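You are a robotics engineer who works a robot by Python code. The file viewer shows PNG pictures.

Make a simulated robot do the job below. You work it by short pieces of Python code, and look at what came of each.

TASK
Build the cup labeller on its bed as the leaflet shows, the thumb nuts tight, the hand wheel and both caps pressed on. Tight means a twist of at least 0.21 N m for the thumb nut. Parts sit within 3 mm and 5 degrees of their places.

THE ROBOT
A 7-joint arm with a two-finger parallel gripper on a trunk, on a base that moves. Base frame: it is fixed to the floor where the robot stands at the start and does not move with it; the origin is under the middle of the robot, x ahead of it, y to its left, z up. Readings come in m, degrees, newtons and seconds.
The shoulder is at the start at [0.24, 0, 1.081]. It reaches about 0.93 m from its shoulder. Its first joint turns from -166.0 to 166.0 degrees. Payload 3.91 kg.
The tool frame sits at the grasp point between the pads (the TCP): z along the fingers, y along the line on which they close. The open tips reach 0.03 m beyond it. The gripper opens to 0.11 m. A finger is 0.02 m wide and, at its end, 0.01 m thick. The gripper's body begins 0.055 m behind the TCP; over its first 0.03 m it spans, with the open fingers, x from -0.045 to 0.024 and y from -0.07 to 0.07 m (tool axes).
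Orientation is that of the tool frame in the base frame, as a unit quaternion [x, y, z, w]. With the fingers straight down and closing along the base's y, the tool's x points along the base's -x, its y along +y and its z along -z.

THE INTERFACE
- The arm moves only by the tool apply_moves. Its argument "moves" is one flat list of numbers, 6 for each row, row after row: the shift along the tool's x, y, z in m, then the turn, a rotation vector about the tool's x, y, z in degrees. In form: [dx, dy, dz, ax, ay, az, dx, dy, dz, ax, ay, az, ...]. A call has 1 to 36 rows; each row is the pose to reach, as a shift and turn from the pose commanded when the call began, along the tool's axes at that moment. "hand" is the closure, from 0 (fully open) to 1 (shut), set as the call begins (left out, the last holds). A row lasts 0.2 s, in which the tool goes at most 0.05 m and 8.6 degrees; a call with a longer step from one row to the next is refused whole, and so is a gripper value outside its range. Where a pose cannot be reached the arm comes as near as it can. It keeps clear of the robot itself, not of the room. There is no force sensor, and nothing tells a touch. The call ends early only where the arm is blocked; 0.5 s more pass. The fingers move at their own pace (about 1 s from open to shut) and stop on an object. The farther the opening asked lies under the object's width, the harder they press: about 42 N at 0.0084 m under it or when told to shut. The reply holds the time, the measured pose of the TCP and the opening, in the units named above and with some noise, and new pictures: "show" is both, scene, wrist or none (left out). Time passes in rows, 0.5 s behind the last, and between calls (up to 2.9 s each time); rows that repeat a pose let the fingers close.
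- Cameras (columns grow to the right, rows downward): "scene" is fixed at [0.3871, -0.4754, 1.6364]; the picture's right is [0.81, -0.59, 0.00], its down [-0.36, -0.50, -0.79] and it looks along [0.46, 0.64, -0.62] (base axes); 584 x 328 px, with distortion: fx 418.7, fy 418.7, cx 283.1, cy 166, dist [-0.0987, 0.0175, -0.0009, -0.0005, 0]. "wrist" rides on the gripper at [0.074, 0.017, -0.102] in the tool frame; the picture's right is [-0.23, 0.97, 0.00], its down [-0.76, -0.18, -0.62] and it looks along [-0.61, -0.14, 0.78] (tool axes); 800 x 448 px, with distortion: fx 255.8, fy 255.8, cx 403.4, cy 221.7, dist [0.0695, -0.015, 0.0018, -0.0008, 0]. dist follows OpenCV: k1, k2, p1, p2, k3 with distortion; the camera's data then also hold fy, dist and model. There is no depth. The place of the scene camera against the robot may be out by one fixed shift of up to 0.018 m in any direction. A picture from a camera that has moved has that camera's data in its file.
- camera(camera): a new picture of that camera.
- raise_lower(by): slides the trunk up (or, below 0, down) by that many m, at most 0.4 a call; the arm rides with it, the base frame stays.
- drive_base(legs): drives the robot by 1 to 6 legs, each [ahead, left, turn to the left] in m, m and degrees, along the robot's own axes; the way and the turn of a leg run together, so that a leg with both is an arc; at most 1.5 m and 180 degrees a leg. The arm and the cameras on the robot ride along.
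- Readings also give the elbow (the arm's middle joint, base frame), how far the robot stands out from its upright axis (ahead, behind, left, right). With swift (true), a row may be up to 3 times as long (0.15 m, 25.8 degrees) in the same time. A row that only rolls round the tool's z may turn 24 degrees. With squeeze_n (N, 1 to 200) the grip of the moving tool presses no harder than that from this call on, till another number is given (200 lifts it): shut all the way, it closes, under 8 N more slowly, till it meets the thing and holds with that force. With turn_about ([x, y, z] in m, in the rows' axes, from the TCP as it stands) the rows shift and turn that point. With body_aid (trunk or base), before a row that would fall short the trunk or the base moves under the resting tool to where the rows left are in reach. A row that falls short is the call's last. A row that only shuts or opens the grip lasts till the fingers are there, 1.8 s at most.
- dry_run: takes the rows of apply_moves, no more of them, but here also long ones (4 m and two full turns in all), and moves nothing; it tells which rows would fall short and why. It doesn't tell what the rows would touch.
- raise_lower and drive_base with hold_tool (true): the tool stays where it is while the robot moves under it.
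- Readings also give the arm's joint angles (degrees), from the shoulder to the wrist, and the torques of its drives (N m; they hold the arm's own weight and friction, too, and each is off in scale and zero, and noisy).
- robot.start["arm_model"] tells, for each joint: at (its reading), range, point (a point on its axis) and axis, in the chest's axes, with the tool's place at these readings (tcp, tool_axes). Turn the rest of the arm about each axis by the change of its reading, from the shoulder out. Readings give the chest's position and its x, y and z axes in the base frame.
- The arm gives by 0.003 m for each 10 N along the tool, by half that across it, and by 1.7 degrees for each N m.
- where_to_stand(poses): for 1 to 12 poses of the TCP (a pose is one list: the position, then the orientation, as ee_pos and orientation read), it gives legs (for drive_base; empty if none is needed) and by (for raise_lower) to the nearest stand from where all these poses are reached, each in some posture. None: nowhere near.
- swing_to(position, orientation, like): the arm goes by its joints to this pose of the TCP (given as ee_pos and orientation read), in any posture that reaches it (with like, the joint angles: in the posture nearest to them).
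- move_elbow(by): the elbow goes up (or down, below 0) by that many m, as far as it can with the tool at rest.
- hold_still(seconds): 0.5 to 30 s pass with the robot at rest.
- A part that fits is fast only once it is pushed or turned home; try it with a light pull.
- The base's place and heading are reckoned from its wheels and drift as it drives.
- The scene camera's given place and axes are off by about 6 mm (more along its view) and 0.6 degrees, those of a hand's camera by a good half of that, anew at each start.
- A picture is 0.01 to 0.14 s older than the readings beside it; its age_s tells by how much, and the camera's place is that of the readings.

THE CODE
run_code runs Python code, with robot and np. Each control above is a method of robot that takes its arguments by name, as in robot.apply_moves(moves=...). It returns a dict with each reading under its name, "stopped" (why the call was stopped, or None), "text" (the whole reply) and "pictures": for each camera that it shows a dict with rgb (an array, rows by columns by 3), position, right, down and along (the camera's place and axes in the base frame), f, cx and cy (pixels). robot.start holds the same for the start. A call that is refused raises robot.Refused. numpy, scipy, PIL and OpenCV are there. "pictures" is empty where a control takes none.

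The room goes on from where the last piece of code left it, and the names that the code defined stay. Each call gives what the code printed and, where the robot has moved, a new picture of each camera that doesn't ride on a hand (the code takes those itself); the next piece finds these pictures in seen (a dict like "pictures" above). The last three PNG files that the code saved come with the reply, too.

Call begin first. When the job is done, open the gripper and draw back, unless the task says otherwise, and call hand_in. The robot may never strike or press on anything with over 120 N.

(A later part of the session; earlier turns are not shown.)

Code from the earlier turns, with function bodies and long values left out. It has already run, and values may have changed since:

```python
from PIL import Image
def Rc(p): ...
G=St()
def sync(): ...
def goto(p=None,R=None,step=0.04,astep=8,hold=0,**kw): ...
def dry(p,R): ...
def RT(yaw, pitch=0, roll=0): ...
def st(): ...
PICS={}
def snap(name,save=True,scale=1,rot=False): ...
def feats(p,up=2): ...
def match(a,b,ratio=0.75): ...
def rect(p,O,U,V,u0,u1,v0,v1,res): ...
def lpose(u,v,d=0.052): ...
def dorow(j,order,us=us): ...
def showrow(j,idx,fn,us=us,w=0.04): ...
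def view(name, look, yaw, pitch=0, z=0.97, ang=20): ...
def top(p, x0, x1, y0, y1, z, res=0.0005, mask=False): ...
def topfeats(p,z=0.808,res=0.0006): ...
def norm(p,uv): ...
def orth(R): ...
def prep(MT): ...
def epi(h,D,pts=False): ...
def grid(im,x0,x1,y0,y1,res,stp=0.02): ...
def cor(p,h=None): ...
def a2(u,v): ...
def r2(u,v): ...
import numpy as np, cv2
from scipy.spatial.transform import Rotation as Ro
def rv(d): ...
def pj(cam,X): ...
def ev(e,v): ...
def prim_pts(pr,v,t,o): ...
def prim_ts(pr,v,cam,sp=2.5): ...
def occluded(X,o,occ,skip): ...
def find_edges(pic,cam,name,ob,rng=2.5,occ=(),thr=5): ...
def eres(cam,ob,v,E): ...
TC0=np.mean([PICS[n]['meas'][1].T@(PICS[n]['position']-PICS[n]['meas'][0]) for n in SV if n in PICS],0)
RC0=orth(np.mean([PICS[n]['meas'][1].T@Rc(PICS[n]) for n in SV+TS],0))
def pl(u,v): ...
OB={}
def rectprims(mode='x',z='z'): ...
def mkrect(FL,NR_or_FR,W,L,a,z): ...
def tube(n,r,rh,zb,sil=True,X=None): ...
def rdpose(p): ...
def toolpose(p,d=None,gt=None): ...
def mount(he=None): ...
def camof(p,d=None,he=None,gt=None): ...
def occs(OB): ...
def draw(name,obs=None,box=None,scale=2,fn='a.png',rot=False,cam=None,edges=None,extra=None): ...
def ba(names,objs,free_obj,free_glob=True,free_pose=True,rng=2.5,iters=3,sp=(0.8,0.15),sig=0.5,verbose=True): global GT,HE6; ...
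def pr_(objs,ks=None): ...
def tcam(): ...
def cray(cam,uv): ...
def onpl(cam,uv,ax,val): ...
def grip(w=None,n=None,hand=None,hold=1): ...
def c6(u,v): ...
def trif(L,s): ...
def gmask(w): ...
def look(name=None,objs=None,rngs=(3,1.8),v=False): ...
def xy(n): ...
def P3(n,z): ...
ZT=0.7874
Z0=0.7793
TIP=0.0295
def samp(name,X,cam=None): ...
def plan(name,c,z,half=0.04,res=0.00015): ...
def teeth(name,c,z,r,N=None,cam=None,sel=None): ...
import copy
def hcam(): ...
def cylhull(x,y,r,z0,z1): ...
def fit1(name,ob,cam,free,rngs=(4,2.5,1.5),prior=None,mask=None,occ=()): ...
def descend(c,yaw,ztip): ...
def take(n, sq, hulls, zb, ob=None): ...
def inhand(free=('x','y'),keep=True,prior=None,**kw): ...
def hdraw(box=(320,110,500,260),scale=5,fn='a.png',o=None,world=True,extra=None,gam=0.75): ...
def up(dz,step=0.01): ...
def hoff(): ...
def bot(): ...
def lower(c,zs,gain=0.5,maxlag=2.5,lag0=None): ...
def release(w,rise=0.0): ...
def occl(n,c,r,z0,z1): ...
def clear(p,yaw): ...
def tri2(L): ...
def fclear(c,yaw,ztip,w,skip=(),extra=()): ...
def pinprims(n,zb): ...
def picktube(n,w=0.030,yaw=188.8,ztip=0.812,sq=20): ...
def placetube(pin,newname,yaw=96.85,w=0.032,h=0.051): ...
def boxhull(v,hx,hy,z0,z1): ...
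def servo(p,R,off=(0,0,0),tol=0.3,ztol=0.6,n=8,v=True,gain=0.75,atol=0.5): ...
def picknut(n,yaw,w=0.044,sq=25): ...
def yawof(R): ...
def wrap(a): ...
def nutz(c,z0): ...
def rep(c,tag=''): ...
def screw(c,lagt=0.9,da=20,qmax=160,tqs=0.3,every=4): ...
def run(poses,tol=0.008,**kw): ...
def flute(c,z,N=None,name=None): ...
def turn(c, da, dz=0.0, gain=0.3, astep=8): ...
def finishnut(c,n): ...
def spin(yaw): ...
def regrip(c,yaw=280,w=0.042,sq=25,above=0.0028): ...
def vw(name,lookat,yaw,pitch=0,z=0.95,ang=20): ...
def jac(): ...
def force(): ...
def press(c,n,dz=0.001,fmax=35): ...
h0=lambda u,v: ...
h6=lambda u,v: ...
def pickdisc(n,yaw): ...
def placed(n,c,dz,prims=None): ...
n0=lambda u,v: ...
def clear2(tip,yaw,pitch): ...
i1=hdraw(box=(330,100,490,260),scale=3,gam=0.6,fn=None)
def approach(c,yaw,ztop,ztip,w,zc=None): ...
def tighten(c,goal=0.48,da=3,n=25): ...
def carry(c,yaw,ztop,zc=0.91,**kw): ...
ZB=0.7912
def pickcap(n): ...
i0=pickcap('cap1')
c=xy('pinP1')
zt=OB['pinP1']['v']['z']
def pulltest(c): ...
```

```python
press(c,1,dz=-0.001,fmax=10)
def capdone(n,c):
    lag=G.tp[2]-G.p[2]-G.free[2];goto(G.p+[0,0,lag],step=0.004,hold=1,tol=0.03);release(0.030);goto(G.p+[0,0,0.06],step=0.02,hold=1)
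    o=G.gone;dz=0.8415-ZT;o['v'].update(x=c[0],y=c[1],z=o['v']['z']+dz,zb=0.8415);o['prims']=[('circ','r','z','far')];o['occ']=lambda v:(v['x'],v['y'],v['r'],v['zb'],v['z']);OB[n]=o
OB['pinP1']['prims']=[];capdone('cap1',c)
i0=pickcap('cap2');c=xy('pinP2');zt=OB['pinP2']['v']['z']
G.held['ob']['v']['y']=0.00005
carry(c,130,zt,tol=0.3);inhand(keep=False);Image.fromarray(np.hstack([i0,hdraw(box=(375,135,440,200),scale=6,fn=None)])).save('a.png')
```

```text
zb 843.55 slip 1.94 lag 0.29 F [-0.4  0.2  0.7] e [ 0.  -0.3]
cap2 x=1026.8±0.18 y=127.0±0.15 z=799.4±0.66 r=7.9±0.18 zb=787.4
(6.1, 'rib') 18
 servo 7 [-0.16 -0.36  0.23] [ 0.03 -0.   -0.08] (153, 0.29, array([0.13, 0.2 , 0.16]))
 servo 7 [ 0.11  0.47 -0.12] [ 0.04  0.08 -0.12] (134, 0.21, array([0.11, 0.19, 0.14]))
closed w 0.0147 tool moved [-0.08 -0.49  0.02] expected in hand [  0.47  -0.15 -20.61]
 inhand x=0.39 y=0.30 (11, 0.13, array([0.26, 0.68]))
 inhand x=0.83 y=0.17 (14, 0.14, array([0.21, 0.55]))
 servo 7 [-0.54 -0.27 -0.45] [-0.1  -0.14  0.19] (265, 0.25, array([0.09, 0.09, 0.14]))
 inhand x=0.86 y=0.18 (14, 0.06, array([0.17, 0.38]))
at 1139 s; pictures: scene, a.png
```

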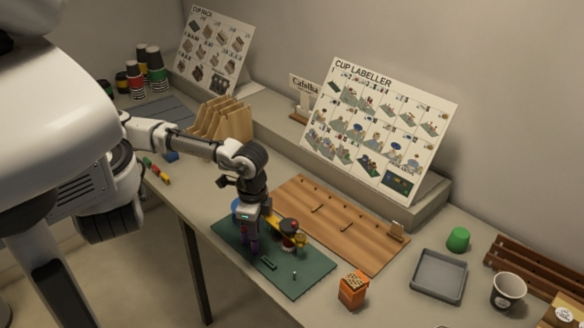

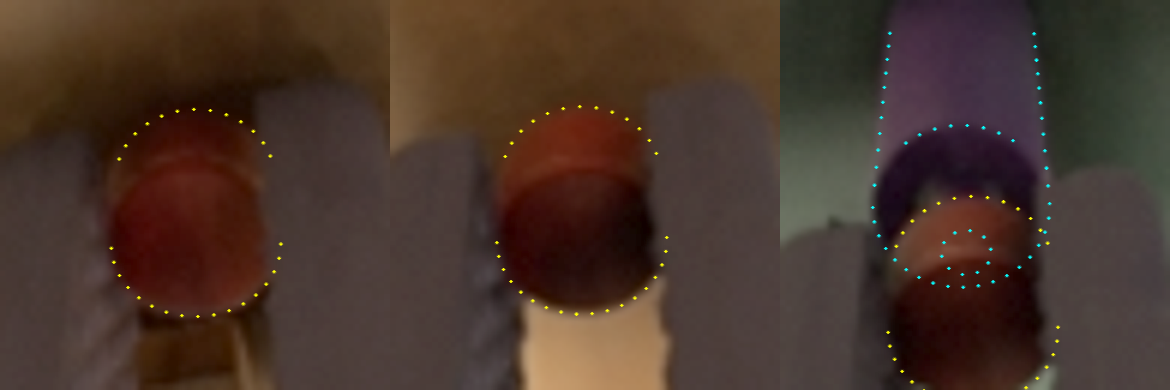

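```python
servo(np.r_[c,zt+0.0025],RT(130,0),hoff(),ztol=1,tol=0.35,n=8,gain=0.55)
ok=lower(c,[zt+0.001,zt-0.001,zt-0.003,zt-0.005,zt-0.007,zt-0.0085],maxlag=2,gain=0.3);print(bot())
assert ok
G.tq0=np.array(G.r['joint torques']);G.free=G.tp-G.p
press(c,7,dz=0.0015,fmax=21)
lag=G.tp[2]-G.p[2]-G.free[2];goto(G.p+[0,0,lag],step=0.004,hold=1,tol=0.03);print('pull');press(c,2,dz=-0.001,fmax=5)
print('again');goto(G.p+[0,0,-0.002],hold=1);press(c,6,dz=0.002,fmax=20)
```

```text
servo 7 [0.06 0.47 0.01] [-0.11 -0.12  0.21] (262, 0.24, array([0.09, 0.08, 0.14]))
  z 851.7 lag 0.38 rlag 1.30 e [0.13 0.52] (264, 0.26) 0.0147 [13.65, -8.57, 1.69]
  z 849.7 lag 0.33 rlag -0.10 e [-0.53 -0.35] (259, 0.27) 0.0147 [13.63, -8.74, 1.9]
  z 847.7 lag 0.22 rlag 1.40 e [0.15 0.41] (258, 0.3) 0.0147 [13.51, -8.68, 1.83]
  z 845.7 lag 0.54 rlag 0.90 e [-0.27  0.03] (261, 0.31) 0.0147 [13.67, -8.55, 2.27]
  z 843.7 lag 0.77 rlag 0.90 e [ 0.38 -0.25] (262, 0.27) 0.0147 [13.83, -8.66, 1.91]
  z 842.2 lag 0.70 rlag 1.00 e [ 0.29 -0.23] (263, 0.26) 0.0147 [13.49, -8.44, 1.96]
[0.7501 0.1763 0.8429]
 zb 841.86 slip -0.10 lag 0.44 F [ 0.3 -0.2 -1.4] e [ 0.2 -0.2]
 zb 841.61 slip -0.08 lag 1.70 F [-0.  -0.  -3.9] e [ 0.2 -0.2]
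 zb 841.47 slip -0.04 lag 3.06 F [-0.4  0.  -5.6] e [ 0.2 -0.1]
 zb 841.41 slip -0.07 lag 4.50 F [  0.8  -0.3 -14.3] e [0.1 0.1]
 zb 841.40 slip -0.09 lag 5.98 F [  0.4  -0.4 -14.7] e [0.1 0.1]
 zb 841.37 slip -0.08 lag 7.46 F [  0.1  -0.5 -19.6] e [0.1 0.1]
 zb 841.34 slip 0.11 lag 8.93 F [  0.1  -0.2 -26.2] e [ 0.1 -0.1]
pull
 zb 841.72 slip 0.17 lag -0.63 F [-0.9  0.6  3.5] e [-0.1  0.1]
 zb 841.68 slip 0.21 lag -1.66 F [-0.8  0.5  6.9] e [-0.1  0.2]
again
 zb 841.83 slip 0.20 lag 2.48 F [-3.1  2.1 -5.3] e [-0.1  0.1]
 zb 841.82 slip 0.19 lag 4.48 F [ -2.9   2.  -10.8] e [-0.1  0.1]
 zb 841.84 slip 0.19 lag 6.50 F [ -2.7   1.8 -16.3] e [-0.1  0.1]
 zb 841.79 slip 0.22 lag 8.45 F [ -1.2   3.2 -21.9] e [-0.1  0.1]
at 1155 s; pictures: scene
```

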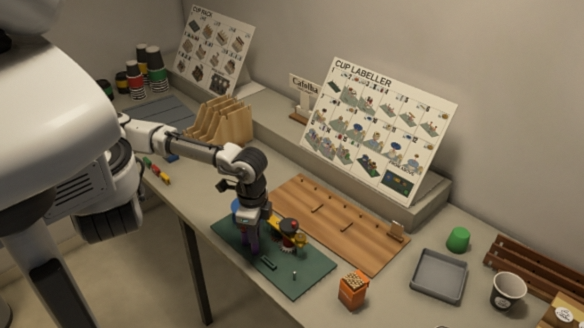

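```python
def capdone(n,c):
    lag=G.tp[2]-G.p[2]-G.free[2];goto(G.p+[0,0,lag-0.001],step=0.004,hold=1,tol=0.03);release(0.030);goto(G.p+[0,0,0.04],step=0.02,hold=1)
    o=G.gone;o['v'].update(x=c[0],y=c[1],z=0.8415+0.0122,zb=0.8415);o['prims']=[('circ','r','z','far')];o['occ']=lambda v:(v['x'],v['y'],v['r'],v['zb'],v['z']);OB[n]=o
OB['pinP2']['prims']=[];capdone('cap2',c)
c=xy('pinP1');goto(np.r_[c,0.91],RT(150,0));servo(np.r_[c,0.895],RT(150,0),tol=0.6,ztol=1) if False else goto(np.r_[c,0.895],hold=1)
o=OB.pop('cap1');o['prims']=[('circ','r','z','far'),('circ','r','zb','near')];look();o2=copy.deepcopy(o);print(fit1(G.last,o2,camof(PICS[G.last]),('z','zb')),o2['v']);OB['cap1']=o
hdraw(box=(330,110,450,220),scale=6,gam=0.6);
```

```text
(28, 0.06, array([0.38, 0.52])) {'x': np.float64(0.7452574410074675), 'y': np.float64(0.2187521069846362), 'z': np.float64(0.8534166430661284), 'r': np.float64(0.00787036089331635), 'zb': np.float64(0.8413486688250249)}
at 1158 s; pictures: scene, a.png
```

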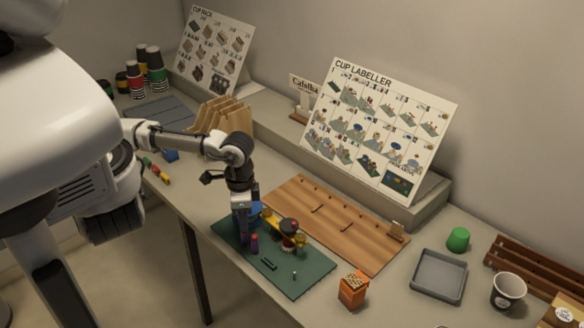

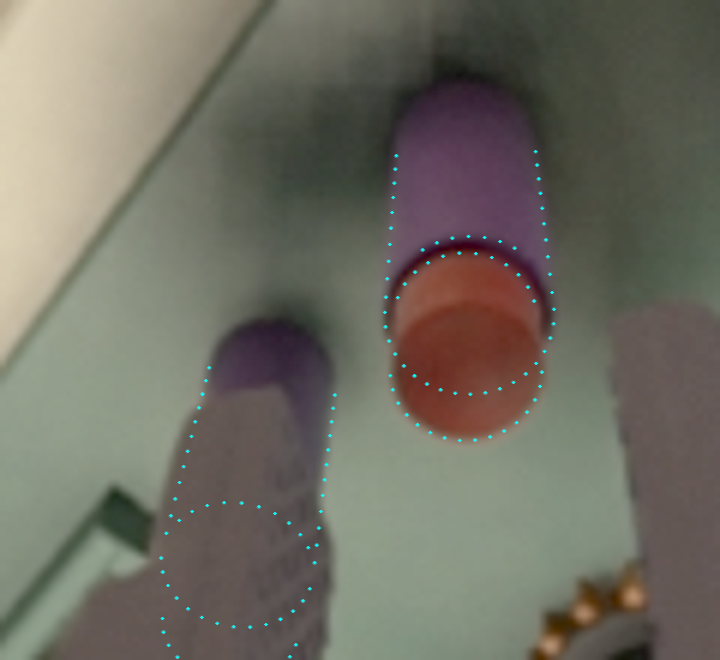

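```python
goto(np.r_[c,0.893],RT(130,0),hold=1);servo(np.r_[c,0.892],RT(130,0),tol=0.6,ztol=1);descend(c,130,0.8415+0.0035)
G.free=G.tp-G.p;take('cap1',200,[(0.0085,0.8415,0.857)],0.8415);inhand();G.tq0=np.array(G.r['joint torques'])
press(c,8,dz=0.0015,fmax=20)
lag=G.tp[2]-G.p[2]-G.free[2];goto(G.p+[0,0,lag],step=0.004,hold=1,tol=0.03);print('pull');press(c,2,dz=-0.001,fmax=4.5)
print('again');goto(G.p+[0,0,-0.002],hold=1);press(c,6,dz=0.002,fmax=20)
```

```text
servo 1 [ 0.41 -0.1  -0.45] [ 0.04  0.12 -0.05] (304, 0.2, array([0.09, 0.07, 0.13]))
 servo 7 [ 0.01 -1.    0.43] [ 0.05  0.07 -0.07] (286, 0.22, array([0.08, 0.06, 0.11]))
closed w 0.0148 tool moved [-0.01 -0.1   0.13] expected in hand [ -0.74   0.65 -20.39]
 inhand x=-0.94 y=0.29 (13, 0.05, array([0.17, 0.43]))
 zb 841.29 slip -0.06 lag 1.29 F [ 1.3 -1.1 -4. ] e [-0.5  0.2]
 zb 841.11 slip -0.04 lag 2.61 F [-1.1 -1.9 -6.9] e [-0.5  0.4]
 zb 841.19 slip -0.03 lag 4.19 F [  0.   -0.6 -10.9] e [-0.3  0.7]
 zb 841.20 slip -0.03 lag 5.70 F [ -0.5  -0.8 -14.4] e [-0.3  0.7]
 zb 841.17 slip -0.03 lag 7.17 F [ -0.1  -0.8 -18.1] e [-0.3  0.7]
 zb 841.17 slip -0.01 lag 8.67 F [ -0.2  -0.7 -19.6] e [-0.3  0.7]
pull
 zb 841.75 slip -0.01 lag -0.42 F [ 2.6 -1.5 -0. ] e [-0.   0.4]
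 zb 841.75 slip -0.01 lag -1.41 F [ 2.5 -2.   2.1] e [-0.   0.4]
again
 zb 841.74 slip -0.03 lag 2.58 F [ 2.  -2.  -6.8] e [0.  0.4]
 zb 841.85 slip -0.01 lag 4.68 F [  0.4  -3.9 -11.6] e [-0.   0.3]
 zb 841.87 slip -0.00 lag 6.70 F [ -0.1  -1.4 -17.3] e [0.  0.4]
 zb 841.85 slip -0.03 lag 8.68 F [  1.1  -0.9 -26. ] e [0.  0.4]
at 1173 s; pictures: scene
```

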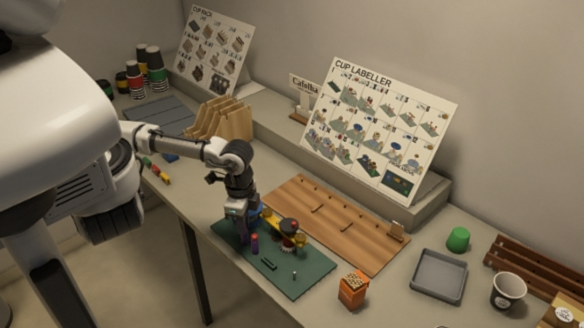

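```python
for k in range(G.n-12,G.n+1):
    p=PICS[f'v{k}'];print(k,(p['cmd'][0]*1000).round(1),(p['rd'][0]*1000).round(1),(toolpose(p)[0]*1000).round(1))
lag=G.tp[2]-G.p[2]-G.free[2];goto(G.p+[0,0,lag],step=0.004,hold=1,tol=0.03);print('pull');press(c,3,dz=-0.0007,fmax=5)
print('again');goto(G.p+[0,0,-0.002],hold=1);press(c,6,dz=0.002,fmax=18)
```

```text
1026 [745.1 219.3 873.3] [746.4 219.9 874.5] [745.2 219.7 874.2]
1027 [745.1 219.3 871.8] [746.5 219.7 874.2] [745.4 219.5 873.9]
1028 [745.1 219.3 870.3] [745.9 219.3 875.1] [745.2 219.2 873.7]
1029 [745.1 219.3 868.8] [745.7 219.1 875.1] [745.  219.  873.8]
1030 [745.1 219.3 867.3] [745.6 219.1 875.1] [745.  218.9 873.8]
1031 [745.1 219.3 865.8] [745.5 219.1 875.1] [744.9 219.  873.7]
1032 [745.1 219.3 864.3] [745.5 219.1 875.1] [744.9 219.  873.7]
1033 [745.1 219.3 874. ] [746.3 219.3 875.2] [744.9 219.3 874.3]
1034 [745.1 219.3 875. ] [746.3 219.3 875.2] [744.9 219.2 874.3]
1035 [745.1 219.3 871. ] [746.2 219.3 875.1] [744.8 219.2 874.3]
1036 [745.1 219.3 869. ] [745.1 219.4 874.2] [744.8 219.3 874.4]
1037 [745.1 219.3 867. ] [744.2 219.  875.4] [744.7 219.3 874.4]
1038 [745.1 219.3 865. ] [744.2 219.  875.4] [744.6 219.3 874.4]
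pull
 zb 841.83 slip -0.03 lag -0.72 F [-0.1 -0.2  0.6] e [0.  0.4]
 zb 841.85 slip -0.01 lag -1.40 F [ 0.3 -0.3  3. ] e [0.  0.4]
 zb 841.85 slip -0.03 lag -2.10 F [ 0.5 -0.3  6.1] e [0.  0.4]
again
 zb 841.82 slip -0.00 lag 1.86 F [-0.3 -0.5 -3.6] e [0.  0.4]
 zb 841.81 slip -0.01 lag 3.85 F [  1.2  -0.7 -12.5] e [0.  0.3]
 zb 841.81 slip -0.02 lag 5.86 F [  3.1  -2.1 -16.9] e [0.  0.3]
 zb 841.82 slip -0.03 lag 7.87 F [  3.9  -0.8 -19.2] e [0.  0.4]
at 1178 s; pictures: scene
```

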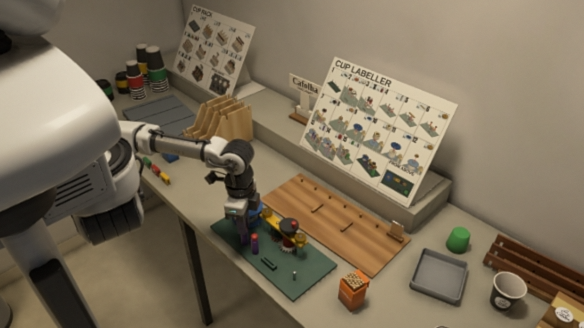

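```python
capdone('cap1',c);goto([0.80,0.15,0.96],RT(170,0))
for k in('cap1','cap2'): OB[k]['v']['z']+=0.0003
cam=camof(PICS['S23'])
for z in(0.83,0.84,0.85): print('top',onpl(cam,r2(859,384),2,z))
print('near bottom',onpl(cam,r2(850,464),2,Z0),onpl(cam,r2(808,425),2,Z0),onpl(cam,r2(893,435),2,Z0))
# slot and plate
a=tri2([('M3',(346+110/5-.5,84+219/5-.5)),('M1',(369+(1487-1200)/5-.5,130+(623-400)/5-.5))]);b=tri2([('M3',(346+310/5-.5,84+220/5-.5)),('M1',(369+(1312-1200)/5-.5,130+(596-400)/5-.5))])
pa=tri2([('M9',(355+(863-800)/5-.5,128+324/5-.5)),('M10',(345+(1258-1200)/5-.5,127+217/5-.5))]);pb=tri2([('M9',(355+(1078-800)/5-.5,128+278/5-.5)),('M10',(345+(1458-1200)/5-.5,127+325/5-.5))])
q=[float(x) for x in Ro.from_matrix(RT(175,0)).as_quat()]
print(robot.where_to_stand(poses=[[1.215,-0.145,0.83]+q,[1.215,-0.145,0.96]+q])['text'])
```

```text
top [ 1.2074 -0.1263  0.83  ]
top [ 1.2003 -0.1236  0.84  ]
top [ 1.1933 -0.1209  0.85  ]
near bottom [ 1.1784 -0.1242  0.7793] [ 1.2107 -0.099   0.7793] [ 1.199  -0.1573  0.7793]
[757.2 103.1 805. ] [0.13, 0.13]
[752.8 139.4 804.9] [0.08, 0.08]
[1090.1  -23.3  842.8] [0.06, 0.06]
[1084.5   12.4  842.8] [0.24, 0.24]
legs: [[0.225, -0.15, 0.0]]
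by: 0.0
at 1182 s; pictures: scene
```

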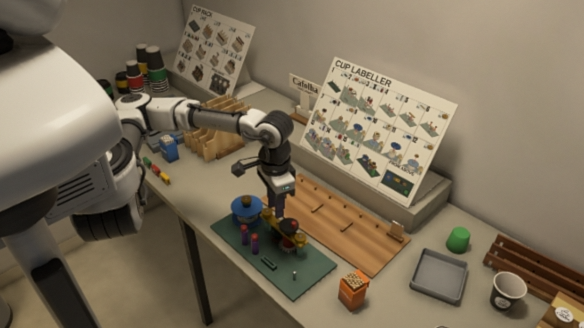

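```python
goto([0.80,0.22,1.0],RT(187,0));grip(0.11,n=200)
r=robot.drive_base(legs=[[0.0,-0.21,0],[0.075,0,0]]);G.r=r;print(r['stopped'],r['robot x, y, heading'],r['stands out']);G.r=robot.hold_still(seconds=0.5)
BT=[np.eye(3),np.zeros(3)]
def meas(r=None):
    r=r or G.r;return BT[0]@np.array(r['ee_pos'],float)+BT[1],BT[0]@Ro.from_quat(r['orientation']).as_matrix()
def rdpose(p):
    R=orth(Rc(p))@RC0.T;return BT[0]@(p['position']-R@TC0)+BT[1],BT[0]@R
sync();st()
def relocate(views):
    global BT
    A=[];B=[];ang=[]
    for pos,yaw in views:
        goto(pos,RT(yaw,0),hold=1);G.n+=1;n=f'v{G.n}';p=snap(n,save=False);p['mask']=p['mask0']=gmask(G.r['width']);G.last=n
        if G.held is not None:
            p['mask']=p['mask'].copy()
            for X in G.held['hull']: cv2.fillConvexPoly(p['mask'],cv2.convexHull(pj(tcam(),X).round().astype('i4')),255)
        p['d']=np.zeros(6)
        for rng in(12,9,6,4,3,2,1.6): rs=ba([n],OB,[],free_glob=False,rng=rng,iters=2,verbose=False,sp=(8,0.4))
        a=np.concatenate(list(rs.values()));print(n,len(a),np.median(abs(a)).round(2),p['d'].round(2),G.psd[n].round(2))
        A.append(toolpose(p,np.zeros(6))[0]);B.append(toolpose(p)[0]);ang.append(p['d'][5])
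    Rz=rv([0,0,np.mean(ang)]);t=np.mean(np.array(B)-np.array(A)@Rz.T,0);t[2]=0
    BT=[Rz@BT[0],Rz@BT[1]+t];G.p=Rz@G.p+t;G.R=Rz@G.R;print('BT',np.mean(ang),t)
relocate([([0.90,0.05,0.97],187),([0.90,0.05,0.97],130)]);draw(G.last,scale=1.3);
```

```text
None [0.3002, -0.0972, 7.5] [0.658, 0.34, 0.397, 0.34]
t 1187.8 pos [0.8985 0.0235 1.0002] err [0. 0. 0.] aerr [0. 0. 0.] w 0.1099 
 q [-70.7, 86.9, 80.5, 129.0, -93.6, -99.1, -57.6] tq [1.31, 15.21, -9.44, -0.01, 0.05, -0.19, 0.08] elbow [0.6485, 0.281, 1.1463]
v1047 238 0.12 [-0.02 -1.72 -0.37  0.1   0.03 -0.03] [0.18 0.18 0.22 0.04 0.07 0.04]
v1048 158 0.13 [ 1.23 -1.45 -0.36  0.12  0.02  0.14] [0.3  0.3  0.29 0.09 0.08 0.08]
BT 0.05587917248908993 [ 0.0007 -0.0025  0.    ]
at 1191 s; pictures: scene, a.png
```

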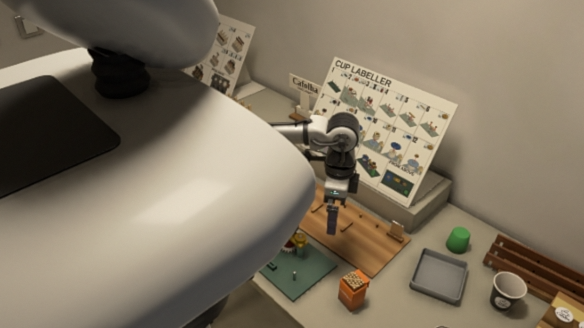

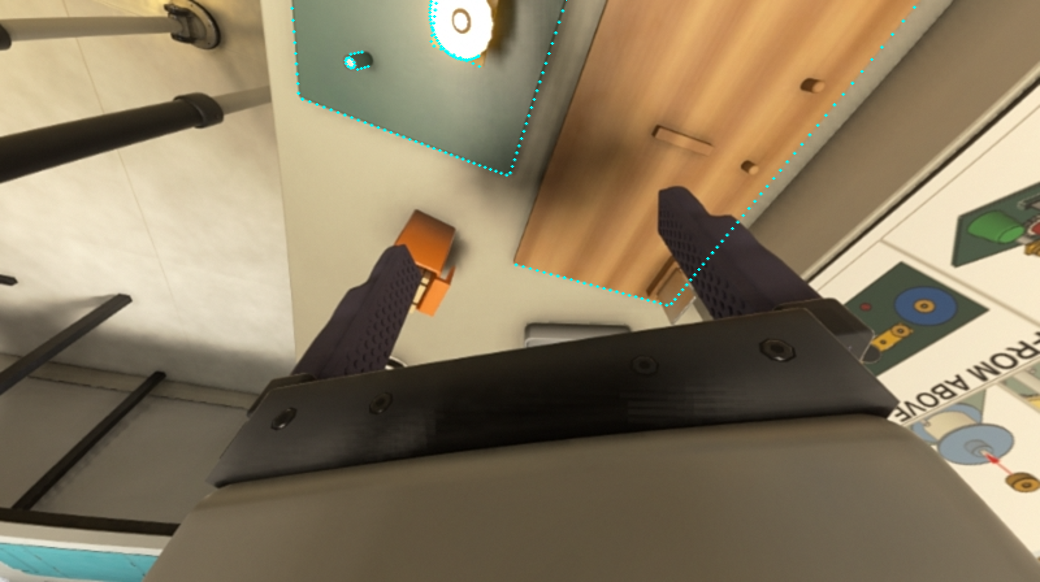

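```python
goto([1.0,-0.06,0.97],RT(187,0));print(dry([1.207,-0.127,0.95],RT(187,0)))
CV=[]
for pos,yaw in(([1.14,-0.11,0.95],187),([1.16,-0.15,0.94],225),([1.17,-0.10,0.94],150),([1.2,-0.127,0.92],187)):
    goto(pos,RT(yaw,0),hold=1);n=f'C{len(CV)}';CV.append(n)
    try: look(n)
    except Exception as e: print(n,'no map features');p=PICS[n];p['d']=np.zeros(6)
    print(n,PICS[n].get('q'),PICS[n]['d'].round(1),G.r['elbow'])
OB['cone']=dict(v=dict(x=1.207,y=-0.127,z=0.837,r=0.02,rb=0.029,zb=Z0),prims=[('circ','r','z','x'),('circ','rb','zb','near'),('sil','rb',lambda v:v['zb'],'r','z',1),('sil','rb',lambda v:v['zb'],'r','z',-1)],fix=['zb'])
for rng in(8,6,4,3,2,1.5): ba(CV+['S23','S24'],{k:OB[k] for k in('tray','cone')},['cone'],free_glob=False,rng=rng,iters=2,sp=(0.8,0.08),verbose=rng==1.5)
pr_(OB,['cone']);ims=[]
for n in CV:
    u=pj(camof(PICS[n]),P3('cone',0.81)[None])[0].astype(int);ims.append(draw(n,{'c':OB['cone']},(u[0]-60,u[1]-60,u[0]+60,u[1]+60),3,None))
Image.fromarray(np.hstack(ims)).save('a.png')
```

```text
every row is in reach
C0 (27, 0.1, array([0.39, 0.79, 0.78])) [ 0.4  0.1  0.1  0.  -0.  -0. ] [0.8499, 0.1111, 1.1363]
C1 (13, 0.16, array([0.45, 0.79, 0.79])) [ 0.3  0.   0.1  0.  -0.  -0. ] [0.8734, 0.0731, 1.124]
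C2 no map features
C2 None [0. 0. 0. 0. 0. 0.] [0.8604, 0.0926, 1.1226]
C3 no map features
C3 None [0. 0. 0. 0. 0. 0.] [0.8805, 0.0432, 1.1109]
n 579 med 0.269
cone x=1208.0±0.32 y=-125.9±0.36 z=833.4±0.46 r=21.6±0.11 rb=30.4±0.18 zb=779.3
at 1199 s; pictures: scene, a.png
```

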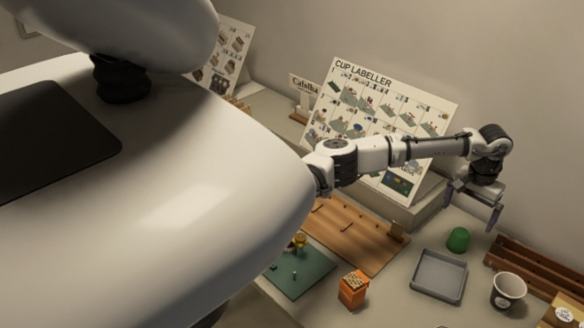

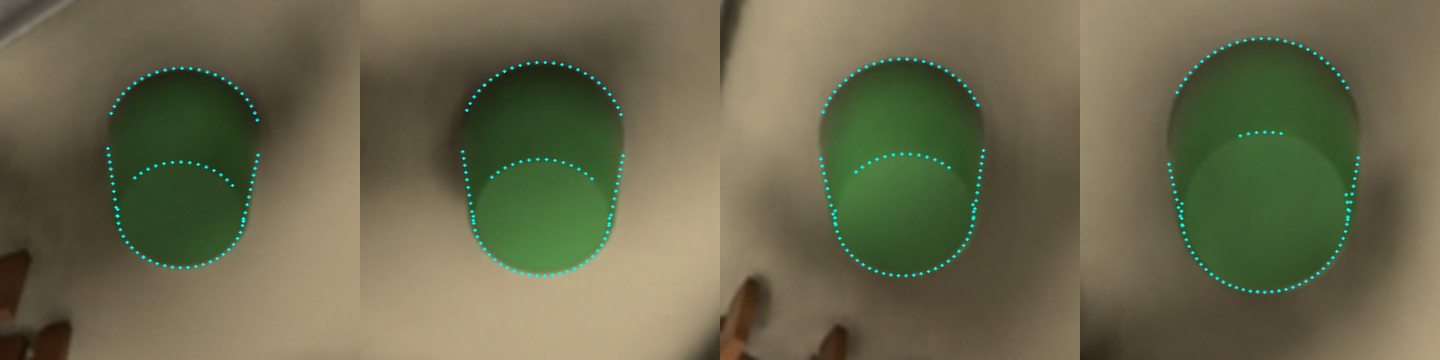

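```python
for n,uv in(('S23',r2(942,370)),('S23',r2(968,417))): print(onpl(camof(PICS[n]),uv,2,Z0))
OB['cone']['occ']=lambda v:(v['x'],v['y'],v['r'],0.78,v['z'])
c=xy('cone');grip(0.068,n=200);goto(np.r_[c,0.875],RT(195,0),hold=1);servo(np.r_[c,0.872],RT(195,0),tol=0.6,ztol=1);st();draw(G.last,{'c':OB['cone']},(150,0,650,300),1.8,rot=True);
```

```text
[ 1.2526 -0.2035  0.7793]
[ 1.2105 -0.2128  0.7793]
 servo 3 [-0.12  0.42  0.28] [ 0.06 -0.01  0.13] (112, 0.27, array([0.2 , 0.15, 0.35]))
t 1203.3 pos [ 1.2071 -0.1258  0.8715] err [-0.1353  0.2184  1.6095] aerr [ 0.   -0.   -0.13] w 0.0679 
 q [-15.0, 83.8, 89.8, 53.9, -84.8, -86.5, -46.7] tq [1.44, 24.07, -8.78, 0.77, 0.04, -0.2, 0.07] elbow [0.8817, 0.0368, 1.1017]
at 1203 s; pictures: scene, a.png
```

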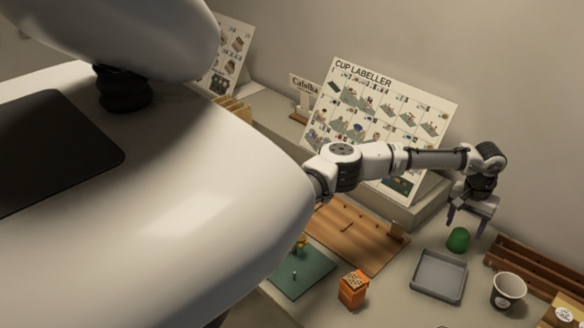

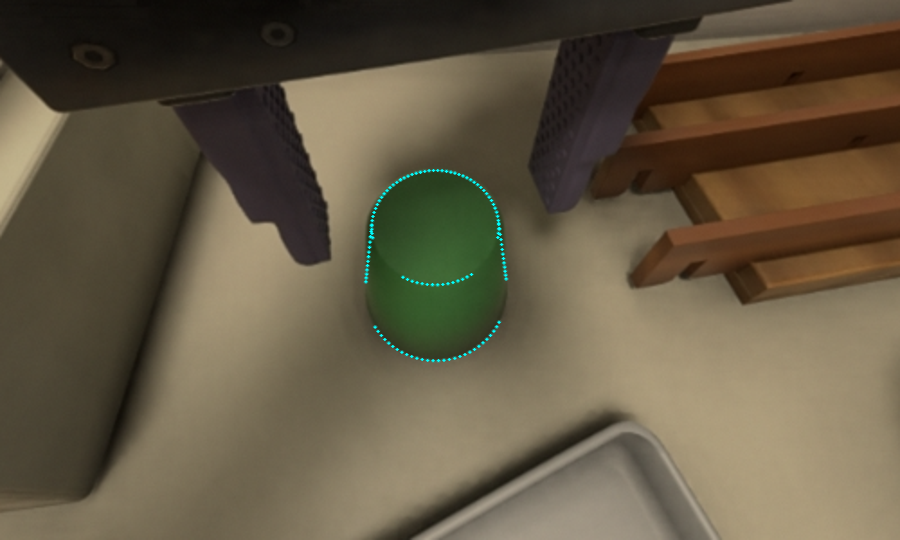

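```python
descend(c,195,0.812)
take('cone',30,[(0.031,Z0,Z0+0.002),(0.0225,0.83,0.8355)],Z0);G.held['hull']=[np.vstack(G.held['hull'])]
inhand(keep=False);i0=hdraw(box=(320,80,500,260),scale=3,fn=None);up(0.02,0.005);look();inhand(keep=False);inhand(('x','y','tx','ty'),keep=False,prior=dict(tx=50,ty=30));i1=hdraw(box=(320,80,500,260),scale=3,fn=None);print(G.r['width'])
Image.fromarray(np.hstack([i0,i1])).save('a.png')
```

```text
servo 7 [ 0.2  -0.77 -0.11] [0.11 0.1  0.12] (111, 0.16, array([0.17, 0.1 , 0.24]))
Traceback (most recent call last):
  File "code113", line 3, in <module>
    take('cone',30,[(0.031,Z0,Z0+0.002),(0.0225,0.83,0.8355)],Z0);G.held['hull']=[np.vstack(G.held['hull'])]
    ~~~~^^^^^^^^^^^^^^^^^^^^^^^^^^^^^^^^^^^^^^^^^^^^^^^^^^^^^^^^^
  File "code30", line 38, in take
    a,R=look();print('closed w',G.r['width'],'tool moved',((a-a0)*1000).round(2),'expected in hand',(c*1000).round(2))
        ~~~~^^
  File "code28", line 10, in look
    a=np.concatenate(list(rs.values()));p['q']=(len(a),float(np.median(abs(a)).round(2)),G.psd[name][:3].round(2))
ValueError: need at least one array to concatenate
at 1210 s; pictures: scene
```

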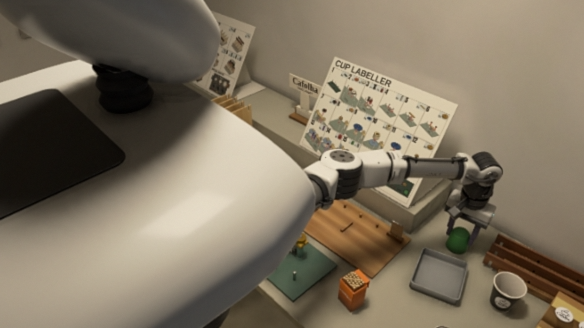

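```python
_look=look
def look(*a,**k):
    try: return _look(*a,**k)
    except ValueError:
        p=PICS[G.last];p['d']=np.zeros(6);p['q']=(0,0,0);G.tp,G.tR=toolpose(p);return G.tp,G.tR
G.held['hull']=[np.vstack(G.held['hull'])];print(G.r['width'],G.held['ob']['v'])
inhand(keep=False);i0=hdraw(box=(320,80,500,260),scale=3,fn=None);up(0.02,0.005);look();inhand(keep=False);inhand(('x','y','tx','ty'),keep=False,prior=dict(tx=50,ty=30));i1=hdraw(box=(320,80,500,260),scale=3,fn=None);print(G.r['width'])
Image.fromarray(np.hstack([i0,i1])).save('a.png')
```

```text
0.0503 {'x': np.float64(1.9542278963846608e-05), 'y': np.float64(0.0007783583205807154), 'z': np.float64(-0.008207029552024458), 'r': np.float64(0.02157467891794318), 'rb': np.float64(0.030386061277275556), 'zb': np.float64(-0.062312027739659936)}
 inhand x=0.09 y=0.33 (81, 0.09, array([0.09, 0.12]))
 inhand x=0.07 y=0.18 (75, 0.16, array([0.11, 0.14]))
 inhand x=0.05 y=0.01 tx=-0.63 ty=-5.53 (78, 0.14, array([0.23, 0.25, 7.35, 8.05]))
0.0503
at 1212 s; pictures: scene, a.png
```

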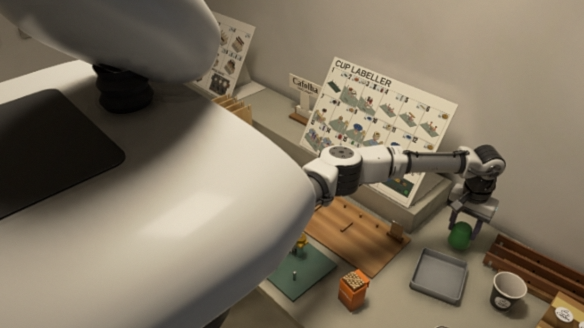

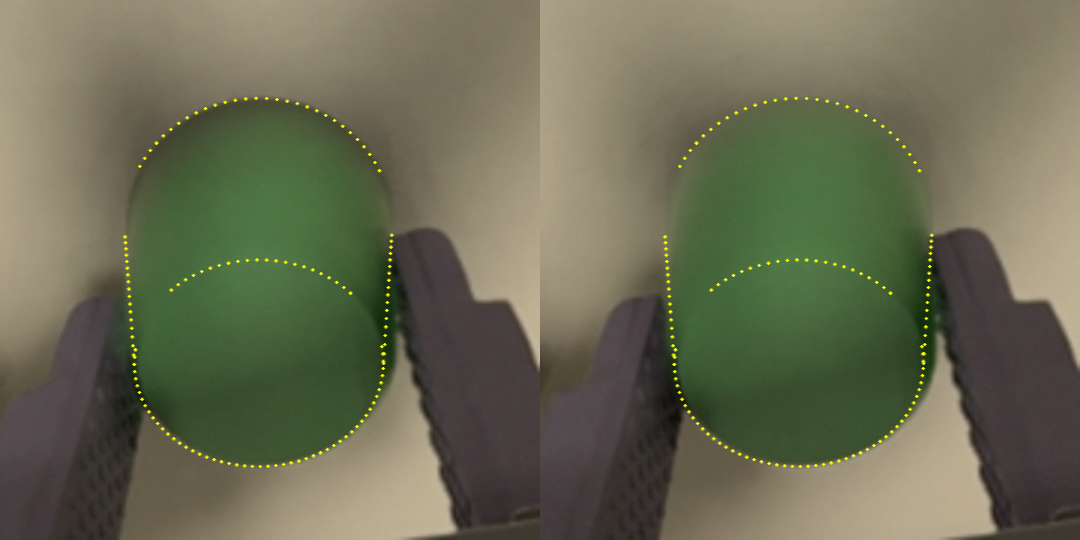

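```python
G.held['ob']['v'].update(x=0.00007,y=0.0002)
goto([1.2,-0.126,0.93],step=0.02);goto([1.1,-0.1,0.99],RT(187,0),step=0.03);goto([0.96,-0.06,1.0],step=0.03)
r=robot.drive_base(legs=[[-0.075,0,0],[0,0.20,0]]);G.r=r;print(r['stopped'],r['robot x, y, heading']);G.r=robot.hold_still(seconds=0.5);sync();st()
relocate([([0.84,0.10,0.99],170),([0.82,0.08,0.98],110)]);inhand(('x','y','tx','ty'),keep=False,prior=dict(tx=50,ty=30));print(G.r['width'])
```

```text
None [0.1988, 0.0933, 7.6]
t 1218.9 pos [0.8615 0.1314 1.0001] err [0. 0. 0.] aerr [0. 0. 0.] w 0.0503 
 q [-52.4, 85.6, 77.0, 118.9, -92.6, -103.4, -66.0] tq [1.13, 16.59, -10.51, 0.18, 0.05, -0.18, 0.09] elbow [0.6509, 0.4161, 1.1172]
v1067 214 0.14 [-1.07  0.16  0.34  0.12  0.09 -0.16] [0.33 0.23 0.21 0.06 0.11 0.04]
v1068 154 0.13 [-1.02  0.5  -0.58  0.05 -0.07 -0.29] [0.21 0.3  0.28 0.12 0.06 0.1 ]
BT -0.2281808829713726 [-0.0014  0.0036  0.    ]
 inhand x=-0.27 y=0.51 tx=-12.09 ty=2.78 (103, 0.22, array([0.13, 0.16, 3.86, 4.8 ]))
0.0503
at 1222 s; pictures: scene
```

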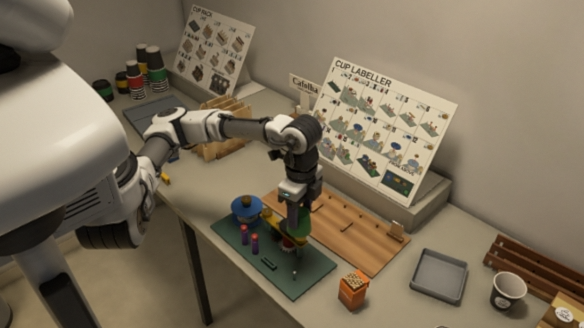

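```python
G.held['ob']['v'].update(x=0.0002,y=0.00022)
c=xy('pinC');zt=OB['pinC']['v']['z']
goto([0.79,0.05,0.975],RT(220,0));carry(c,220,zt,zc=0.90);inhand(('x','y','tx','ty'),keep=False,prior=dict(tx=50,ty=30));G.tq0=np.array(G.r['joint torques'])
ok=lower(c,[zt+0.001,zt-0.001,zt-0.003,zt-0.006],gain=0.35,maxlag=2);print(force());inhand(('x','y','tx','ty'),keep=False,prior=dict(tx=50,ty=30));hdraw(box=(250,20,570,280),scale=2.5);
```

```text
servo 7 [-0.05  1.16  0.73] [ 0.12 -0.02 -0.  ] (161, 0.21, array([0.17, 0.17, 0.21]))
 inhand x=-0.20 y=0.10 tx=-10.44 ty=-5.56 (90, 0.17, array([0.17, 0.21, 4.42, 5.7 ]))
  z 821.4 lag 0.99 rlag -0.26 e [0.59 0.51] (160, 0.21) 0.0502 [14.17, -9.21, 1.01]
  z 819.4 lag 0.40 rlag 0.54 e [ 0.11 -0.21] (162, 0.19) 0.0502 [14.15, -9.52, 1.73]
  z 817.4 lag 0.72 rlag 0.84 e [-0.55 -0.02] (164, 0.19) 0.0502 [14.18, -9.17, 1.52]
  z 814.4 lag 1.09 rlag -0.86 e [0.32 0.04] (161, 0.19) 0.0503 [14.18, -9.21, 1.54]
[-1.3749 -0.5355  0.0452]
 inhand x=0.72 y=-0.11 tx=29.17 ty=-15.56 (93, 0.21, array([0.16, 0.22, 4.32, 5.79]))
at 1234 s; pictures: scene, a.png
```

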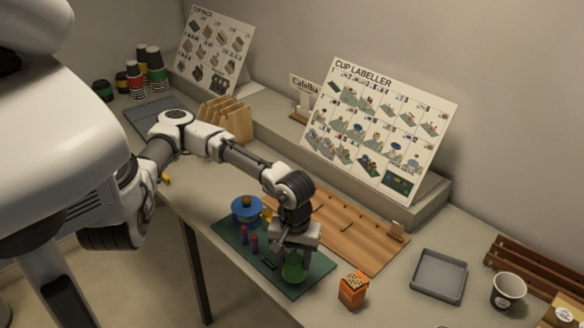

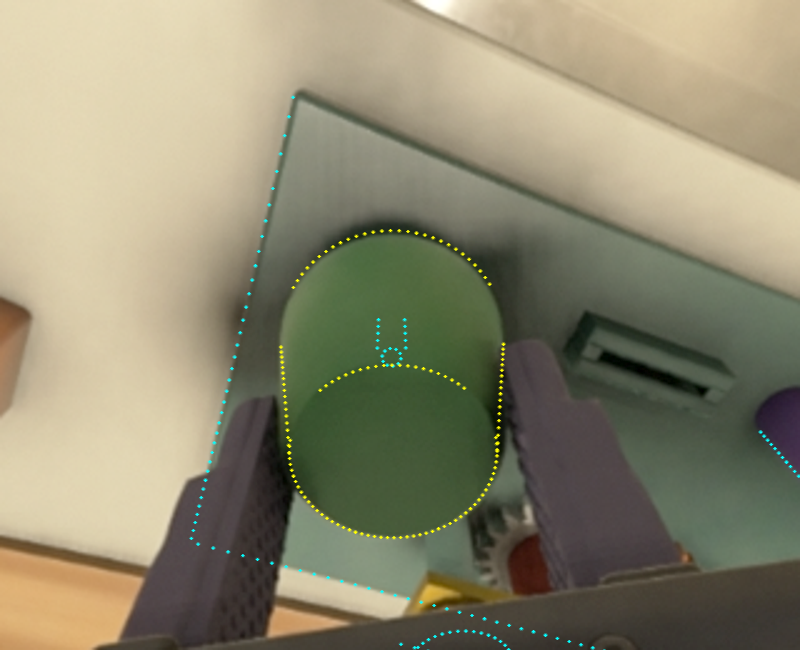

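```python
ok=lower(c,[0.809,0.803,0.797,0.7935,ZB],gain=0.3,maxlag=2.5,lag0=G.lag0+0.0007);print(force());inhand(('x','y','z','tx','ty'),keep=False,prior=dict(tx=50,ty=30))
if ok:
    release(0.070);goto(G.p+[0,0,0.085],step=0.02,hold=1);OB['pinC']['prims']=[];placed('cone',c,ZB-Z0);OB['cone']['occ']=lambda v:(v['x'],v['y'],0.026,0.78,v['z']);hdraw(box=(250,0,570,260),scale=2.5)
```

```text
z 809.0 lag 0.78 rlag 0.63 e [0.18 0.12] (163, 0.17) 0.0503 [14.22, -9.36, 1.8]
  z 803.0 lag 1.11 rlag 0.83 e [-0.14 -0.16] (159, 0.18) 0.0503 [14.06, -9.01, 1.8]
  z 797.0 lag -0.02 rlag -0.27 e [-0.36 -0.29] (158, 0.2) 0.0503 [13.75, -8.33, 2.88]
  z 793.5 lag 0.85 rlag 1.33 e [-0.45 -0.32] (149, 0.15) 0.0503 [14.13, -8.05, 2.44]
  z 791.2 lag 1.12 rlag 0.23 e [-0.63 -0.4 ] (144, 0.18) 0.0503 [14.0, -7.71, 3.07]
[-5.112   0.4653 -0.7923]
 inhand x=0.20 y=0.27 z=-8.82 tx=21.36 ty=-10.35 (95, 0.15, array([0.24, 0.16, 0.28, 5.21, 5.25]))
placed cone {'x': np.float64(779.1), 'y': np.float64(45.9), 'z': np.float64(845.2), 'tx': np.float64(-21.8), 'ty': np.float64(-4.6)} expected z 845.3 (82, 0.15, array([0.28, 0.21, 0.6 , 6.45, 6.22]))
at 1240 s; pictures: scene, a.png
```

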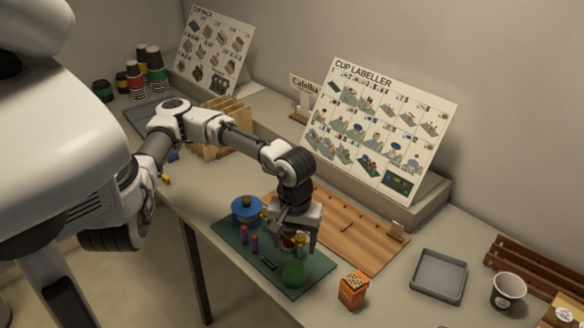

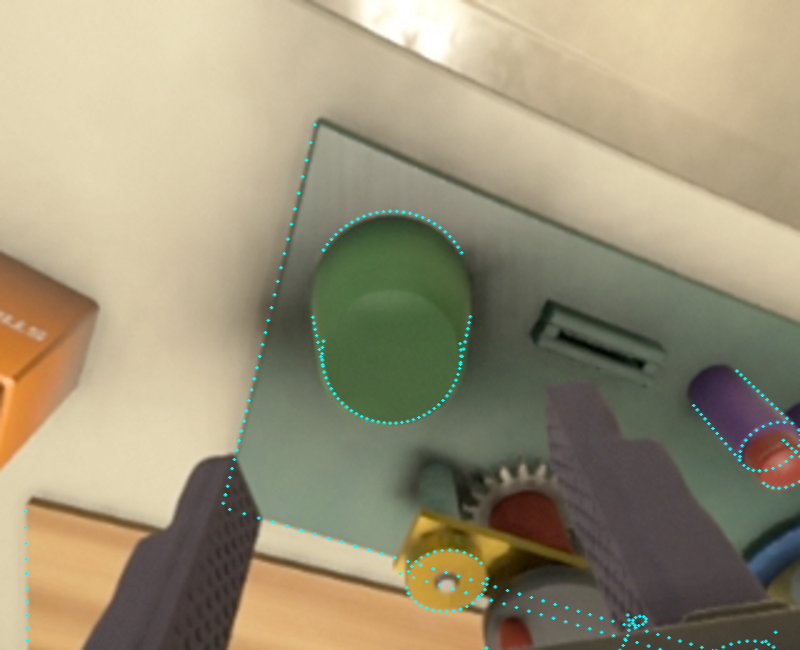

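```python
def rectall(): return [p[:3] for p in rectprims()]
SL={'slot':dict(v=dict(x=0.755,y=0.12125,a=np.radians(6.9),W=0.004,L=0.0368,z=0.8048),prims=rectall(),fix=[]),'holder':dict(v=dict(x=0.755,y=0.12125,a=np.radians(6.9),W=0.014,L=0.047,z=0.8048),prims=rectprims('x'),fix=[])}
nm=['M0','M1','M2','M3','M4','S16','S1','S2','S5','S6','S9','S10','S13','S14','S25',G.last]
for rng in(1.5,1.2,1.2): ba(nm,SL,list(SL),free_glob=False,free_pose=False,rng=rng,iters=2,verbose=False)
pr_(SL)
goto([G.p[0],G.p[1],0.96]);grip(0.11,n=200);goto([1.0,0.02,0.95],RT(189,0));PV=[]
for pos,yaw in(([1.04,0.0,0.90],189),([1.06,-0.015,0.905],230),([1.055,0.0,0.905],160),([1.087,-0.005,0.90],189)):
    goto(pos,RT(yaw,0),hold=1);look(f'Q{len(PV)}');PV.append(G.last);print(clear(np.array(pos),yaw),PICS[G.last]['q'],PICS[G.last]['d'].round(1))
PL={'plate':dict(v=dict(x=1.0873,y=-0.00545,a=np.radians(8.9),W=0.003,L=0.036,z=0.8428),prims=rectall(),fix=[])}
for rng in(2,1.5,1.2): ba(PV+['M9','M10','S23','S22'],{**PL,'tray':OB['tray']},['plate'],free_glob=False,rng=rng,iters=2,verbose=False,sp=(0.8,0.08))
pr_(PL);ims=[]
for n in(PV[0],PV[1],PV[3]):
    u=pj(camof(PICS[n]),np.array([[1.087,-0.005,0.82]]))[0].astype(int);ims.append(draw(n,PL,(u[0]-55,u[1]-55,u[0]+55,u[1]+55),4,None))
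u=pj(camof(PICS['M3']),np.array([[0.755,0.121,0.805]]))[0].astype(int);ims.append(draw('M3',SL,(u[0]-27,u[1]-27,u[0]+28,u[1]+28),8,None))
Image.fromarray(np.hstack(ims)).save('a.png')
```

```text
slot x=755.0±0.07 y=121.3±0.10 a=120.9±2.72 W=3.7±0.14 L=36.9±0.20 z=805.0±0.19
holder x=755.0±0.09 y=120.5±0.16 a=122.3±2.71 W=14.2±0.20 L=46.8±0.32 z=805.2±0.36
80 (82, 0.17, array([0.53, 0.26, 0.66])) [-0.8  0.3 -0.6  0.   0.  -0. ]
39 (64, 0.18, array([0.28, 0.79, 0.35])) [-0.3 -0.  -0.1 -0.   0.  -0.1]
50 (81, 0.23, array([0.26, 0.29, 0.37])) [-0.8  0.7 -0.1  0.   0.  -0. ]
41 (79, 0.19, array([0.43, 0.25, 0.71])) [-0.6 -0.3 -0.3 -0.   0.   0. ]
plate x=1087.0±0.40 y=-5.5±0.17 a=156.1±2.75 W=2.3±0.14 L=35.9±0.28 z=843.7±0.68
at 1250 s; pictures: scene, a.png
```

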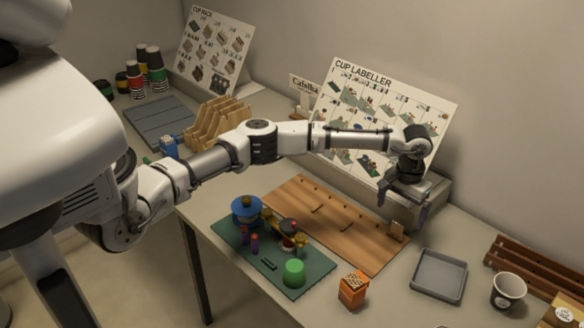

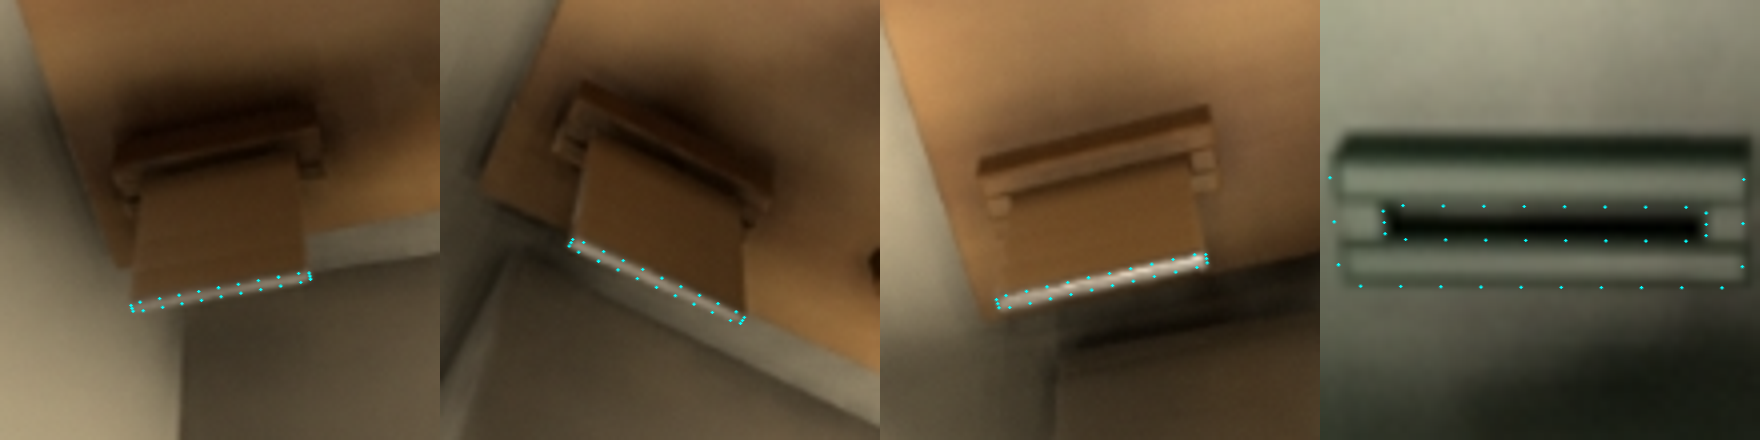

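```python
OB['plate']=PL['plate'];OB['plate']['v']['z']=0.8434;OB['plate']['v']['x']=1.0872;c=xy('plate');yp=180+np.degrees(OB['plate']['v']['a']);print(clear(P3('plate',0.82+TIP),yp))
grip(0.048,n=200);goto(np.r_[c,0.882],RT(yp,0),hold=1);servo(np.r_[c,0.88],RT(yp,0),tol=0.6,ztol=1);descend(c,yp,0.820)
take('plate',20,[],ZT);h=G.held['ob'];v=h['v'];v['zb']=G.held['zb'];v['W']=0.0027
G.held['hull']=[boxhull(v,0.003,0.0195,v['zb'],v['z'])]
# a is near 180 deg in the hand: local -x faces the camera
h['prims']=rectall()+[('seg',lambda v:(-v['W']/2,-v['L']/2,v['zb']),lambda v:(-v['W']/2,v['L']/2,v['zb']))]+[('seg',lambda v,s=s:(-v['W']/2,s*v['L']/2,v['zb']),lambda v,s=s:(-v['W']/2,s*v['L']/2,v['zb']+0.03)) for s in(1,-1)]
i0=hdraw(box=(340,100,480,260),scale=4,fn=None,gam=0.6);up(0.03,0.005);look();inhand(('x','y','a'),keep=False,rngs=(2,1.5));o=inhand(('x','y','a','tx','ty'),keep=False,prior=dict(tx=40,ty=20,a=30),rngs=(2,1.5));i1=hdraw(box=(340,100,480,260),scale=4,fn=None,gam=0.6,o=o);print(G.r['width'])
Image.fromarray(np.hstack([i0,i1])).save('a.png')
```

```text
15
 servo 3 [ 0.    0.5  -0.26] [-0.25  0.1   0.03] (104, 0.26, array([0.36, 0.16, 0.61]))
 servo 2 [ 0.01 -0.13  0.48] [-0.15  0.12  0.07] (83, 0.13, array([0.42, 0.16, 0.58]))
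closed w 0.0352 tool moved [ 0.41  0.01 -0.04] expected in hand [ 0.02  0.14 -5.62]
 inhand x=0.11 y=0.60 a=3142.66 (34, 0.21, array([0.13, 0.36, 4.71]))
 inhand x=-0.01 y=0.56 a=3141.49 tx=-2.73 ty=-0.81 (34, 0.4, array([ 0.17,  0.91, 15.23,  4.76, 17.62]))
0.0352
at 1259 s; pictures: scene, a.png
```

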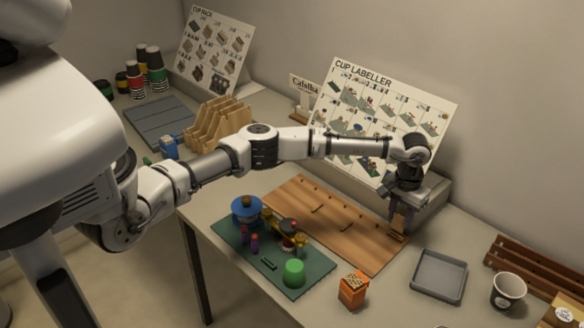

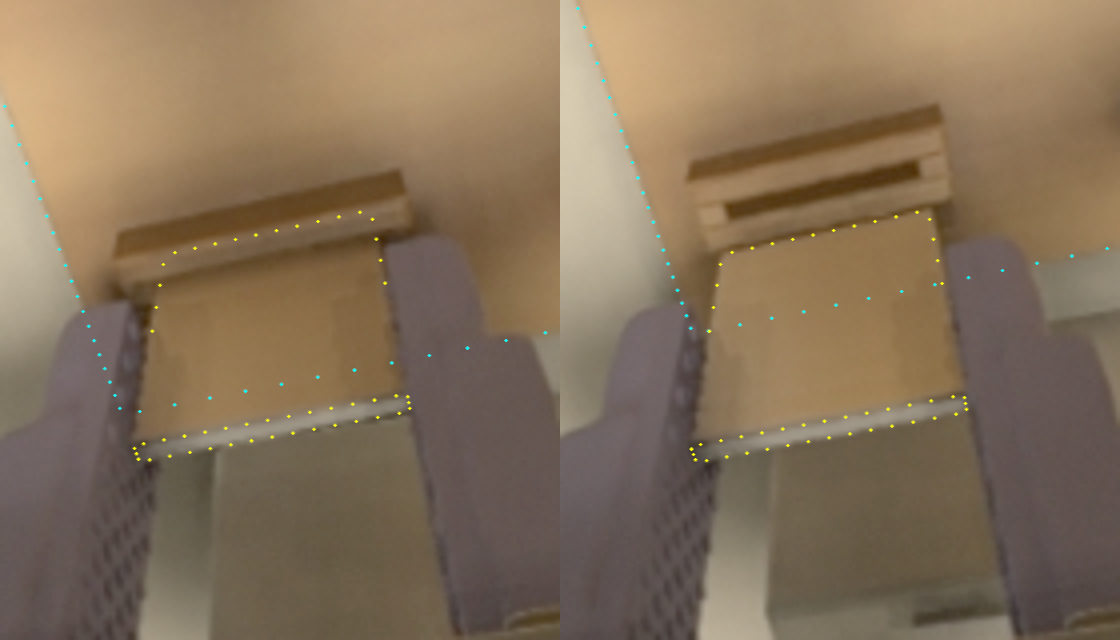

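```python
v.update(x=0.0001,y=0.00005,a=np.pi);OB['slot']=SL['slot'];c=xy('slot');ys=180+6.9;zt=0.805
goto(G.p+[-0.01,0,0.03]);goto([1.0,0.03,0.98],RT(ys,0));carry(c,ys,zt,zc=0.915,gap=0.004,tol=0.5)
e=servo(np.r_[c,zt+0.0025],RT(ys,0),hoff(),ztol=0.8,tol=0.3,n=12,gain=0.55,atol=0.4)
o=inhand(('x','y','a','tx','ty'),keep=False,prior=dict(tx=40,ty=20,a=30),rngs=(2,1.5));hdraw(box=(340,100,480,260),scale=5,gam=0.6);
```

```text
servo 4 [-0.02  0.46 -0.05] [-0.22 -0.01 -0.18] (344, 0.33, array([0.09, 0.09, 0.1 ]))
 servo 8 [ 0.29 -0.07 -0.43] [ 0.17  0.07 -0.01] (341, 0.35, array([0.08, 0.09, 0.09]))
 inhand x=0.09 y=0.56 a=3138.97 tx=-4.85 ty=-0.49 (34, 0.36, array([ 0.19,  0.91, 15.64,  4.99, 17.67]))
at 1271 s; pictures: scene, a.png
```

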